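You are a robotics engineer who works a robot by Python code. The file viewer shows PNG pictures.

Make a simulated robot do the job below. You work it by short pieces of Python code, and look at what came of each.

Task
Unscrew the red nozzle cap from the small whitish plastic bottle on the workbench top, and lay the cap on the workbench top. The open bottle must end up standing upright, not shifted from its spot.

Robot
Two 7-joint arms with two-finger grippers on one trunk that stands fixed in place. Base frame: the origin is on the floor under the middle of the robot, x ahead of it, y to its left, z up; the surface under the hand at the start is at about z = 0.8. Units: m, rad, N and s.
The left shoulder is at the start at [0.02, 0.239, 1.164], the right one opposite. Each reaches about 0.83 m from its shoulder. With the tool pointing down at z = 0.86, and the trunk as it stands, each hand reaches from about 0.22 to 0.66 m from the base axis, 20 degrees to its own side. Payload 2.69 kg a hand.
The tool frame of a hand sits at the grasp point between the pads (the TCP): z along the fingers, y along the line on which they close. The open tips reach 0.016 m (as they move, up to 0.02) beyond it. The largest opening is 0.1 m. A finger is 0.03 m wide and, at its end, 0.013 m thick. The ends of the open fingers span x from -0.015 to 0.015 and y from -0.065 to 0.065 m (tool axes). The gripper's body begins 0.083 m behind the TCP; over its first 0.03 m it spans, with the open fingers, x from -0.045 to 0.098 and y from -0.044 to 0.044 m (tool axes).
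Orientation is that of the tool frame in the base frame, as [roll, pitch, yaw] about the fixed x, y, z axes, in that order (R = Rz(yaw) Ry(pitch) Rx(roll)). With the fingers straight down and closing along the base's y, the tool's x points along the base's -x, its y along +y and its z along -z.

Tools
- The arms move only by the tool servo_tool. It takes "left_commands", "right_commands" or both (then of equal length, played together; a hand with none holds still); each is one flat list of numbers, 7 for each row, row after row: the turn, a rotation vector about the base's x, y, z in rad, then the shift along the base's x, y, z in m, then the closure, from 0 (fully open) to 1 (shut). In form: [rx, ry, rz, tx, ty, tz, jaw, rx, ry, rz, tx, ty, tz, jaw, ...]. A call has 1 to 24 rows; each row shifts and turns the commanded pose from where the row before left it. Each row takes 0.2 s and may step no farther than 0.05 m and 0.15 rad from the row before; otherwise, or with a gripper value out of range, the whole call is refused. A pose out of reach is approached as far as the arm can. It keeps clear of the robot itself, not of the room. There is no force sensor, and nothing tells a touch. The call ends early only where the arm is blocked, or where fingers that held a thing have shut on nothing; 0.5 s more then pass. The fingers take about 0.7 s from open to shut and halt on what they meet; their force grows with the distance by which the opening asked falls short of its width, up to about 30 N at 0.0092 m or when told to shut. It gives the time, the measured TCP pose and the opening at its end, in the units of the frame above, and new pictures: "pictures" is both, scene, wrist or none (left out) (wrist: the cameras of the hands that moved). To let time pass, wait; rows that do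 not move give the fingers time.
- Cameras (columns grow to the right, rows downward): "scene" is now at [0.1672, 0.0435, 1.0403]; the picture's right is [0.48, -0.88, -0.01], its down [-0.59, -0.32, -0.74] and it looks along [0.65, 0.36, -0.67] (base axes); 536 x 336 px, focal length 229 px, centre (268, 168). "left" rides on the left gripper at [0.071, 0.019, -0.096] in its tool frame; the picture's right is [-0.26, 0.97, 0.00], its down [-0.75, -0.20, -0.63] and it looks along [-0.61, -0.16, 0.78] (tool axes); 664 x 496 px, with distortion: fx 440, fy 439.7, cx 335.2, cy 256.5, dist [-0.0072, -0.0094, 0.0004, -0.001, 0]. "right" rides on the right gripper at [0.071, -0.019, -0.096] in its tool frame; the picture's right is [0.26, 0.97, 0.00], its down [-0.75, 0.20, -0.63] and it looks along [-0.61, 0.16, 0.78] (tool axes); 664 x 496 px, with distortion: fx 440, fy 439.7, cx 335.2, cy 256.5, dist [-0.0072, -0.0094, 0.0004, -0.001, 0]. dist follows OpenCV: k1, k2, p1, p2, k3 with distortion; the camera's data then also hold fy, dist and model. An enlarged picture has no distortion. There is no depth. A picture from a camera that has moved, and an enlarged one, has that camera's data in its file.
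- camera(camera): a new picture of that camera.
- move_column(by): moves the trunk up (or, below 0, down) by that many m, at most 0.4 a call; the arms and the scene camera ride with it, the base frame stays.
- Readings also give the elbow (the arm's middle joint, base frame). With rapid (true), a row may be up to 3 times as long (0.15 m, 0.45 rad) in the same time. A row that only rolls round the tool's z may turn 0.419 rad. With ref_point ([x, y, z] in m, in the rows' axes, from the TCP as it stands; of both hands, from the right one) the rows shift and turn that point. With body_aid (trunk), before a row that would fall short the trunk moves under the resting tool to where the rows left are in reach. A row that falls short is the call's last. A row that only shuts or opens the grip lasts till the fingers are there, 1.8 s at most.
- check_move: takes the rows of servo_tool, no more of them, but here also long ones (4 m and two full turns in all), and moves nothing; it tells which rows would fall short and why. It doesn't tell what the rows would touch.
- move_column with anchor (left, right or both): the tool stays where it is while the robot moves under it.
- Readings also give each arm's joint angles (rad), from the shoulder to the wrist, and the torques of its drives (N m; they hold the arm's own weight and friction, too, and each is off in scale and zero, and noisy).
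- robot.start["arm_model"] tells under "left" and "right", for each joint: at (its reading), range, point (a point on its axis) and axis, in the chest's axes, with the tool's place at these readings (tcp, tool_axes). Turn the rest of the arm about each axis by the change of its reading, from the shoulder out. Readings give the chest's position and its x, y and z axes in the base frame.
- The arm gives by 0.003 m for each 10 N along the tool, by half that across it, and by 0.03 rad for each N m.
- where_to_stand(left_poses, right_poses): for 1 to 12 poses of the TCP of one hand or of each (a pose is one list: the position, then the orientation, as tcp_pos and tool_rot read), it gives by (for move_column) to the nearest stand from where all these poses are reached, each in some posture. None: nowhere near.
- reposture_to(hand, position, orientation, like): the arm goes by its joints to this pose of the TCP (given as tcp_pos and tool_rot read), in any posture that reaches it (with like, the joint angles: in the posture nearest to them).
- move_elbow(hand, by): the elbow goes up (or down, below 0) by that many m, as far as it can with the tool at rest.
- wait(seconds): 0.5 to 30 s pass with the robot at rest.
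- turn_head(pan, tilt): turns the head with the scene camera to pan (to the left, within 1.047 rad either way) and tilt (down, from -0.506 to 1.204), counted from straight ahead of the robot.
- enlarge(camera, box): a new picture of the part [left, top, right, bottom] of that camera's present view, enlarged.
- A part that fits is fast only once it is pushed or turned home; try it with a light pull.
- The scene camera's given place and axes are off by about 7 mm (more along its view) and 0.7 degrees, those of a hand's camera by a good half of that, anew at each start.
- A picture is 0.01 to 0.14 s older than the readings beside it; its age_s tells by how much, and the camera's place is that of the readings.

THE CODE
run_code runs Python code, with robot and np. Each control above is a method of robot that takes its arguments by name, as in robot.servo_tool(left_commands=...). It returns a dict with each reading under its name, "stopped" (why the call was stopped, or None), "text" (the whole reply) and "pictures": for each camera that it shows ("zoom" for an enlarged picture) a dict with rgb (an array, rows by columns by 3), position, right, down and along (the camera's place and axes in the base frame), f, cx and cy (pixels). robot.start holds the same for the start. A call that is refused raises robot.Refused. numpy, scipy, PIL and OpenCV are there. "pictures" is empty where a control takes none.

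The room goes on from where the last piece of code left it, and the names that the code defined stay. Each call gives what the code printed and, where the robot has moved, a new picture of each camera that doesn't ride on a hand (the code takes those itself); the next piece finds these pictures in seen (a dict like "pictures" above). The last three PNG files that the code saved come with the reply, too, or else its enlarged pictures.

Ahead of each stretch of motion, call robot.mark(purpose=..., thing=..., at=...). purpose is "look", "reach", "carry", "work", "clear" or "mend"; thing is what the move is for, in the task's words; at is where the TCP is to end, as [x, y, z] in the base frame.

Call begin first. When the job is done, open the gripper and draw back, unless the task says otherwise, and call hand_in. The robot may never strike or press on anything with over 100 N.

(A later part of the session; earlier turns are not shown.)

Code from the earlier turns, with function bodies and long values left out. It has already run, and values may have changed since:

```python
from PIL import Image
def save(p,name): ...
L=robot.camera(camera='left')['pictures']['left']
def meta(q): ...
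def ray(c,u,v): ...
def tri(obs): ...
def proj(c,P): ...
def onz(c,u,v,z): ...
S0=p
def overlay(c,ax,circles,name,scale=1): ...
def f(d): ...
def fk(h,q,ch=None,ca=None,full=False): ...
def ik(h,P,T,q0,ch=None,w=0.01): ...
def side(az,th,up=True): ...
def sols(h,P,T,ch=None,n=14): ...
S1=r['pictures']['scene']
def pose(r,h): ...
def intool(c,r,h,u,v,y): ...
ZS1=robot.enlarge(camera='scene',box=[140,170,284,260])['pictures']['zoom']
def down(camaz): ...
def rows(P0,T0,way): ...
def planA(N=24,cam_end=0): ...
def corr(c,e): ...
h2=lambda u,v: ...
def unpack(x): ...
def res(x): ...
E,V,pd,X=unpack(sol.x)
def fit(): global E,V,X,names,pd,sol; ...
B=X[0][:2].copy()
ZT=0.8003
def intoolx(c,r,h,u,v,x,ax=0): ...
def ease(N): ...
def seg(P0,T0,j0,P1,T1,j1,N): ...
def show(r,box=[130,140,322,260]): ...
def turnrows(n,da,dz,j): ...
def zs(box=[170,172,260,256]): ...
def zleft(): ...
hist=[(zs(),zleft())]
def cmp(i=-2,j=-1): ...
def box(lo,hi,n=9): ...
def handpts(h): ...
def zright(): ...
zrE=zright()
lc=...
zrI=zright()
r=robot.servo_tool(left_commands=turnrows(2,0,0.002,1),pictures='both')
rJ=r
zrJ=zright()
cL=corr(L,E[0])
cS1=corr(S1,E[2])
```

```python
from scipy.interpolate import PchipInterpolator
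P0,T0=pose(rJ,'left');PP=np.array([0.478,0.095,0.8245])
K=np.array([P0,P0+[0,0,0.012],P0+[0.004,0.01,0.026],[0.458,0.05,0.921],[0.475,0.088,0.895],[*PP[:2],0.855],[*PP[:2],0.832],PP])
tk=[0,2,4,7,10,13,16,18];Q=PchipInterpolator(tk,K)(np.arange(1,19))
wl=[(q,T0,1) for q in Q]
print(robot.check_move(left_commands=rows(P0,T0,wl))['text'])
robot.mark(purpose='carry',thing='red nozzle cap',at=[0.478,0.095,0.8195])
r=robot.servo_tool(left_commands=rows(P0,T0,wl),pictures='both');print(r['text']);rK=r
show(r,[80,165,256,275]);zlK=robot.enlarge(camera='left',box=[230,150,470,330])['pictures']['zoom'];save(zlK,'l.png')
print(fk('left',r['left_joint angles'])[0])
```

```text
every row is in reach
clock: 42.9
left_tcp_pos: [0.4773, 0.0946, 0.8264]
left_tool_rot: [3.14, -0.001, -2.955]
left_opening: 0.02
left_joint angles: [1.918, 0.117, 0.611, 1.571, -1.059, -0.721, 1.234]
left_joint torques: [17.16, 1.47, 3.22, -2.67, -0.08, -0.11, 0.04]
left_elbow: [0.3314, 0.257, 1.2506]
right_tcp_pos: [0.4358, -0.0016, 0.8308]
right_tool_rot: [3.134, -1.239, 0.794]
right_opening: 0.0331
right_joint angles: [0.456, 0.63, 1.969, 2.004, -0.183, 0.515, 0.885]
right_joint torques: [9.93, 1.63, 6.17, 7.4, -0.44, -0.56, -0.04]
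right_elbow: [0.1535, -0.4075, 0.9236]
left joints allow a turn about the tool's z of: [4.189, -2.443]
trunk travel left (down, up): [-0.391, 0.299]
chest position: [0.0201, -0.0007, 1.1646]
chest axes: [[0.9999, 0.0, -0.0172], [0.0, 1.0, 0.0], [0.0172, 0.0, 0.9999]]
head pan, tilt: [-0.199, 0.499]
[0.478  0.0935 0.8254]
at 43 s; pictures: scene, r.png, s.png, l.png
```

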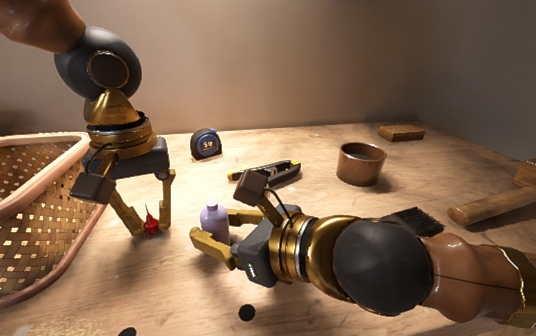

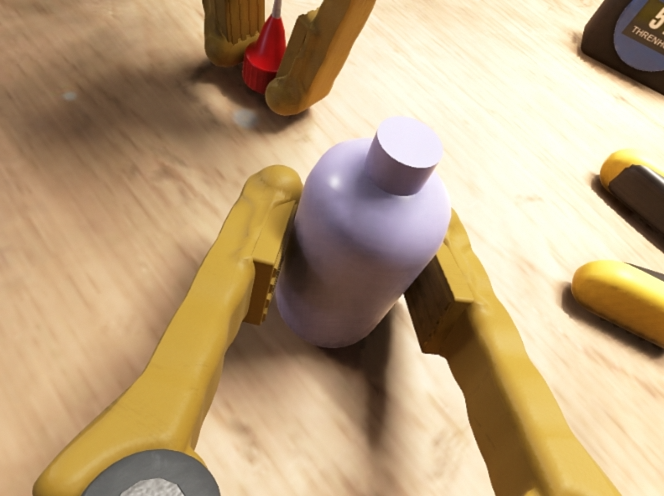

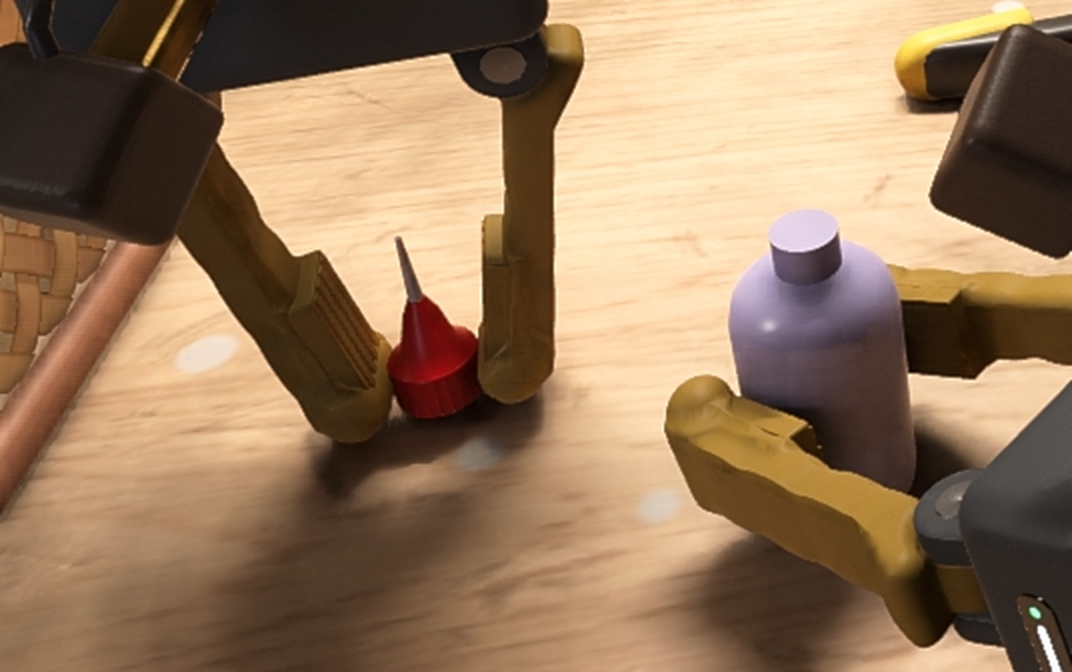

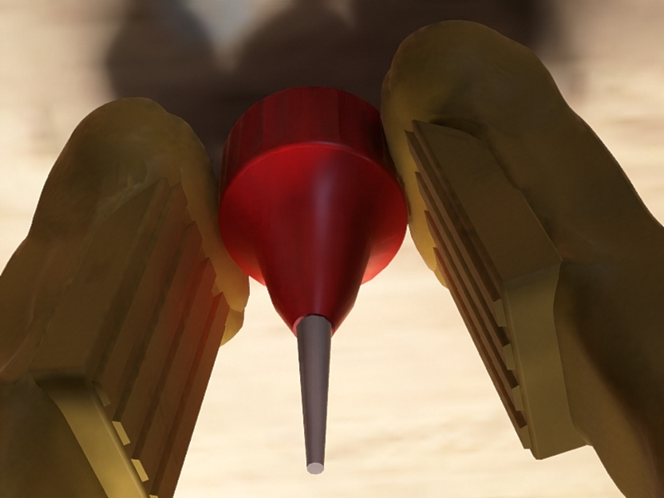

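```python
tp,er=tri([(corr(zlK,E[0]),315.5,468),(corr(rK['pictures']['zoom'],E[2]),*h2(398.5,238))]);print(tp,er)
gap=tp[2]-0.0464-ZT;print(gap)
d=float(np.clip(gap+0.0007,0.005,0.0075))
robot.mark(purpose='carry',thing='red nozzle cap',at=[0.478,0.095,0.8195])
r=robot.servo_tool(left_commands=turnrows(1,0,-0.45*d,1)+turnrows(1,0,-0.35*d,1)+turnrows(1,0,-0.2*d,1),pictures='both');print(r['text']);rL=r
show(r,[80,165,256,275]);zlL=robot.enlarge(camera='left',box=[230,150,470,330])['pictures']['zoom'];save(zlL,'l.png')
save(robot.enlarge(camera='right',box=[170,0,370,150])['pictures']['zoom'],'r.png')
print(fk('left',r['left_joint angles'])[0])
```

```text
[0.4785 0.0941 0.853 ] [0.0003, 0.0003]
0.0063415470168385335
clock: 44.0
left_tcp_pos: [0.4785, 0.0945, 0.8189]
left_tool_rot: [-3.141, 0.001, -2.955]
left_opening: 0.02
left_joint angles: [1.904, 0.11, 0.604, 1.56, -1.063, -0.709, 1.234]
left_joint torques: [17.24, 2.32, 2.88, -1.67, -0.06, -0.22, 0.0]
left_elbow: [0.3324, 0.2568, 1.2475]
right_tcp_pos: [0.4358, -0.0016, 0.8308]
right_tool_rot: [3.132, -1.239, 0.794]
right_opening: 0.0331
right_joint angles: [0.456, 0.63, 1.969, 2.002, -0.183, 0.513, 0.885]
right_joint torques: [9.77, 1.44, 6.2, 7.46, -0.44, -0.59, 0.01]
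right_elbow: [0.1535, -0.4075, 0.9236]
left joints allow a turn about the tool's z of: [4.189, -2.443]
trunk travel left (down, up): [-0.391, 0.299]
chest position: [0.0199, -0.0008, 1.1646]
chest axes: [[0.9999, 0.0, -0.0171], [0.0, 1.0, 0.0001], [0.0171, -0.0001, 0.9999]]
head pan, tilt: [-0.199, 0.499]
[0.4788 0.093  0.8189]
at 44 s; pictures: scene, s.png, l.png, r.png
```

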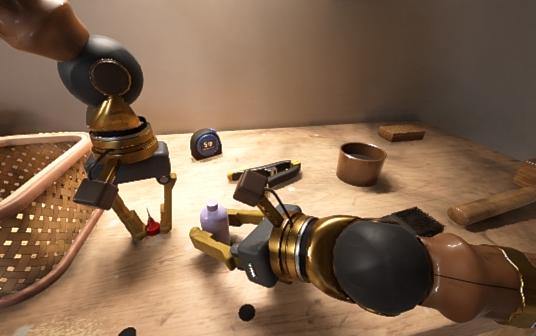

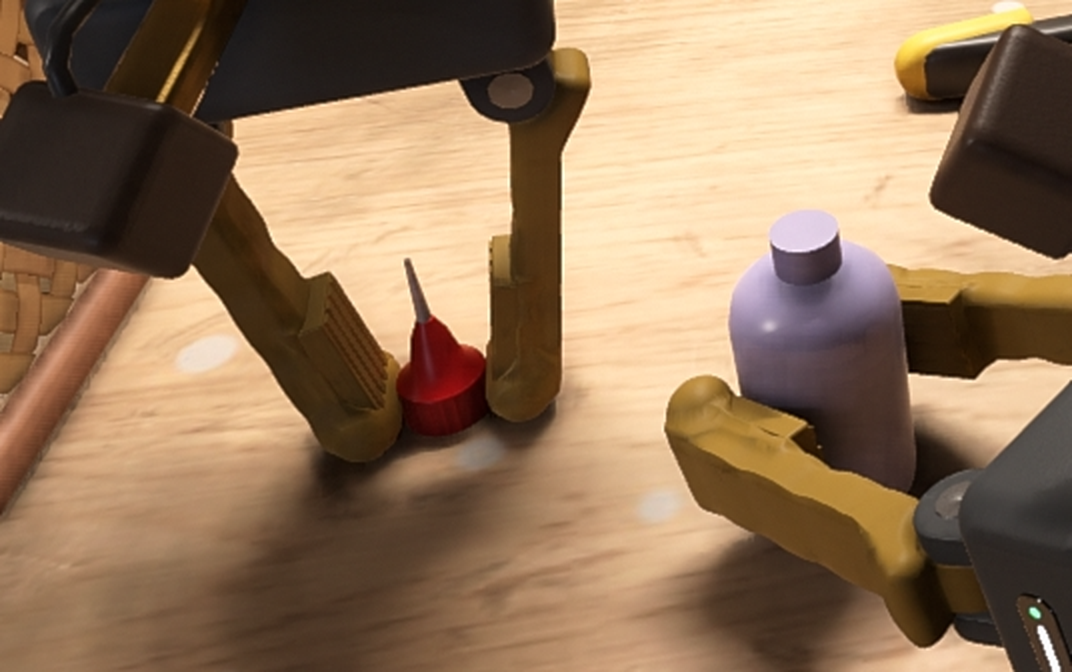

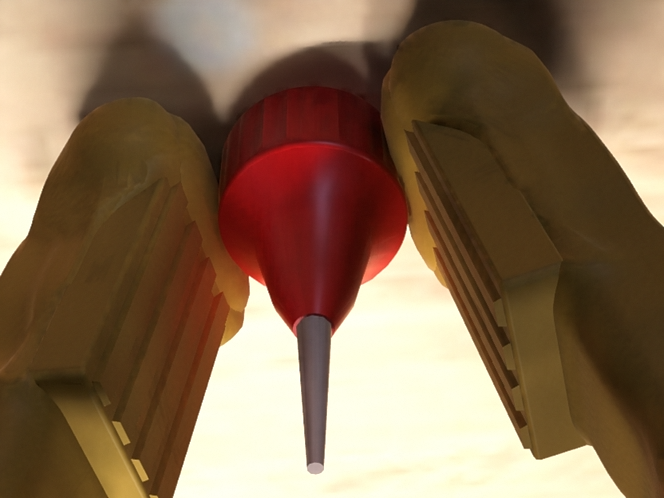

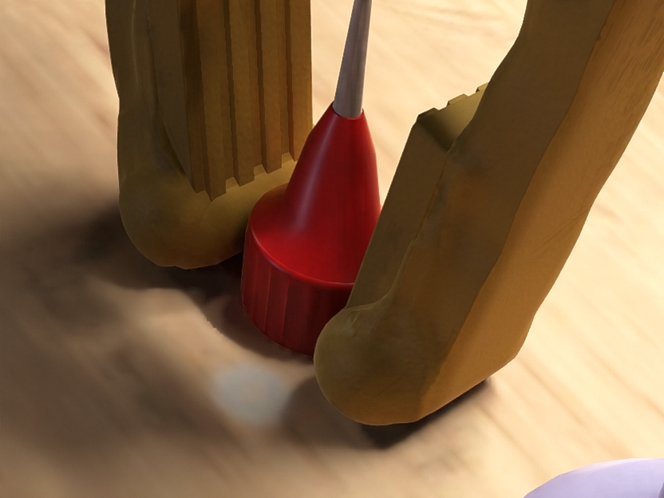

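```python
PL0,TL0=pose(rL,'left');PR0,TR0=pose(rL,'right');bk=-TR0[:,2]
wl=[(PL0,TL0,0.84),(PL0,TL0,0.78),(PL0+[0,0,0.0005],TL0,0.72),(PL0+[0,0,0.002],TL0,0.62)]
wr=[(PR0,TR0,0.66),(PR0,TR0,0.62),(PR0,TR0,0.55),(PR0,TR0,0.42)]
for i,z in enumerate([0.008,0.02,0.038,0.06,0.085,0.11,0.135,0.155,0.168,0.174]):
    wl.append((PL0+[0,0,z],TL0,[0.55,0.5,0.5,0.5,0.4,0.3,0.2,0.1,0,0][i]))
K=np.array([PR0,PR0+0.004*bk,PR0+0.045*bk,[0.392,-0.07,0.875],[0.39,-0.105,0.905],[0.39,-0.11,0.91]])
for i,q in enumerate(PchipInterpolator([0,1,4,7,9,10],K)(np.arange(1,11))): wr.append((q,TR0,max(0,0.32-0.05*i)))
ck=robot.check_move(left_commands=rows(PL0,TL0,wl),right_commands=rows(PR0,TR0,wr))['text'];print(ck)
if 'every row' in ck:
    robot.mark(purpose='clear',thing='red nozzle cap',at=[float(v) for v in wl[-1][0]])
    r=robot.servo_tool(left_commands=rows(PL0,TL0,wl),right_commands=rows(PR0,TR0,wr),pictures='both');print(r['text']);rM=r
    save(r['pictures']['left'],'l.png')
    zf=robot.enlarge(camera='scene',box=[140,170,284,260])['pictures']['zoom']
    Image.fromarray(np.hstack([ZS1['rgb'],zf['rgb']])).save('cs.png')
    overlay(corr(r['pictures']['right'],E[1]),B,[(0.803,0.0184),(0.852,0.0184),(0.874,0.0075)],'r.png',2)
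```

```text
every row is in reach
clock: 48.0
left_tcp_pos: [0.4782, 0.0939, 0.9918]
left_tool_rot: [-3.14, -0.003, -2.952]
left_opening: 0.0999
left_joint angles: [2.231, 0.241, 0.77, 1.656, -0.881, -1.021, 1.14]
left_joint torques: [16.8, 2.39, 4.09, -3.67, 0.06, -0.33, -0.06]
left_elbow: [0.2851, 0.2947, 1.3403]
right_tcp_pos: [0.3908, -0.1108, 0.91]
right_tool_rot: [-3.134, -1.236, 0.775]
right_opening: 0.0977
right_joint angles: [0.426, 1.096, 2.07, 2.393, -0.079, 0.485, 0.995]
right_joint torques: [8.41, 6.74, 7.06, 7.21, -0.57, -0.58, 0.02]
right_elbow: [0.1024, -0.5159, 1.0152]
left joints allow a turn about the tool's z of: [4.189, -2.618]
right joints allow a turn about the tool's z of: [2.618, -6.109]
trunk travel left (down, up): [-0.391, 0.299]
chest position: [0.0207, -0.0006, 1.1632]
chest axes: [[0.9999, 0.0, -0.0173], [0.0, 1.0, 0.0], [0.0173, 0.0, 0.9999]]
head pan, tilt: [-0.199, 0.499]
at 48 s; pictures: scene, l.png, cs.png, r.png
```

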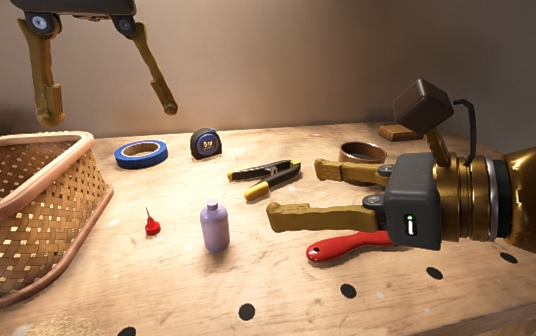

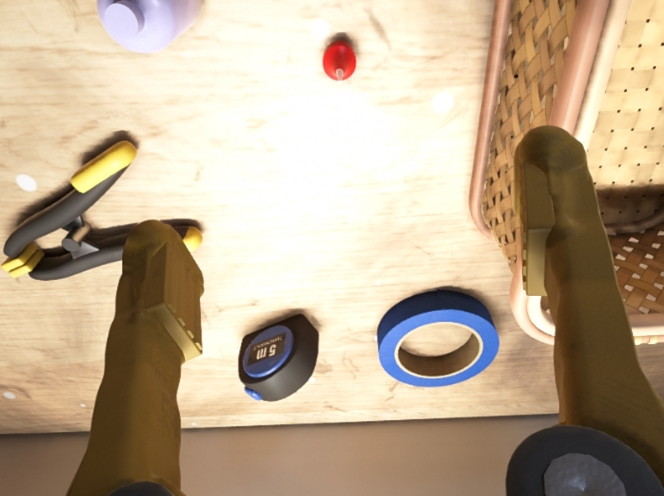

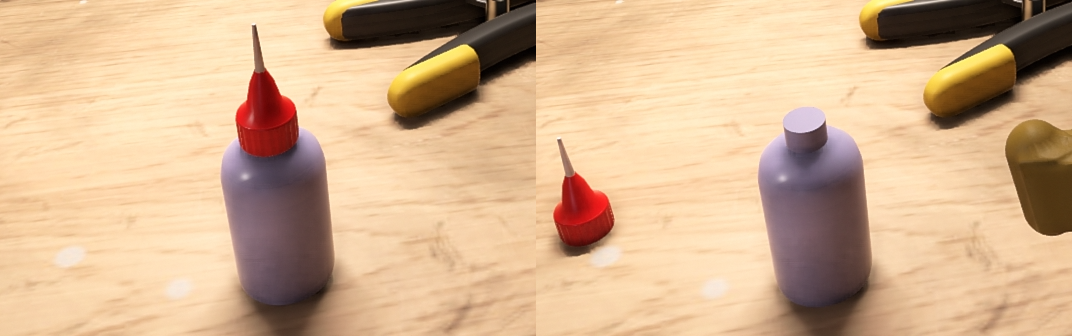

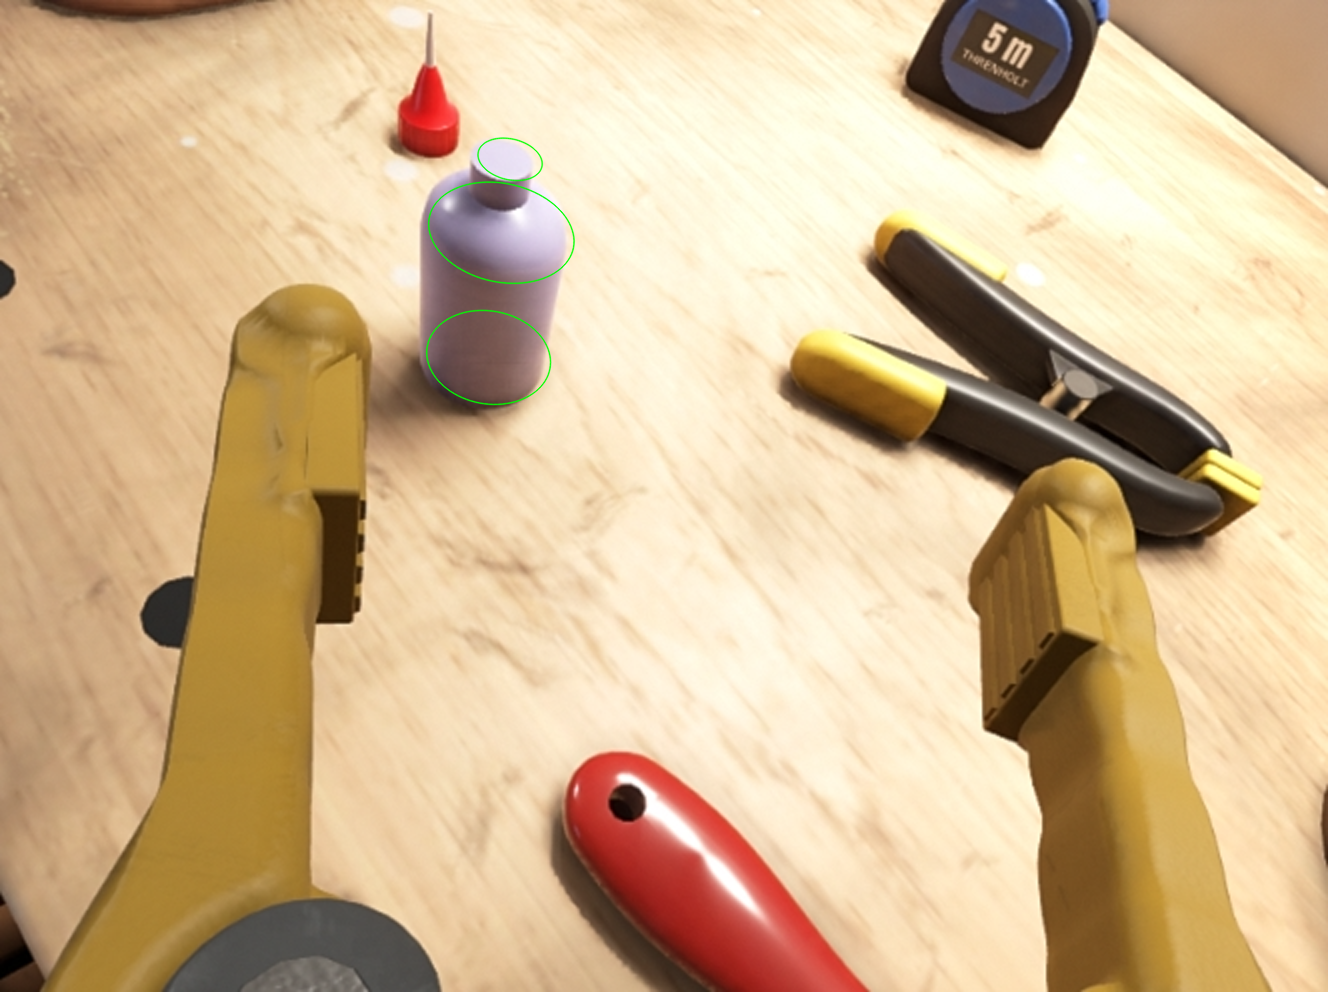

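Request:
hand_in()

```text
Handed in.
```

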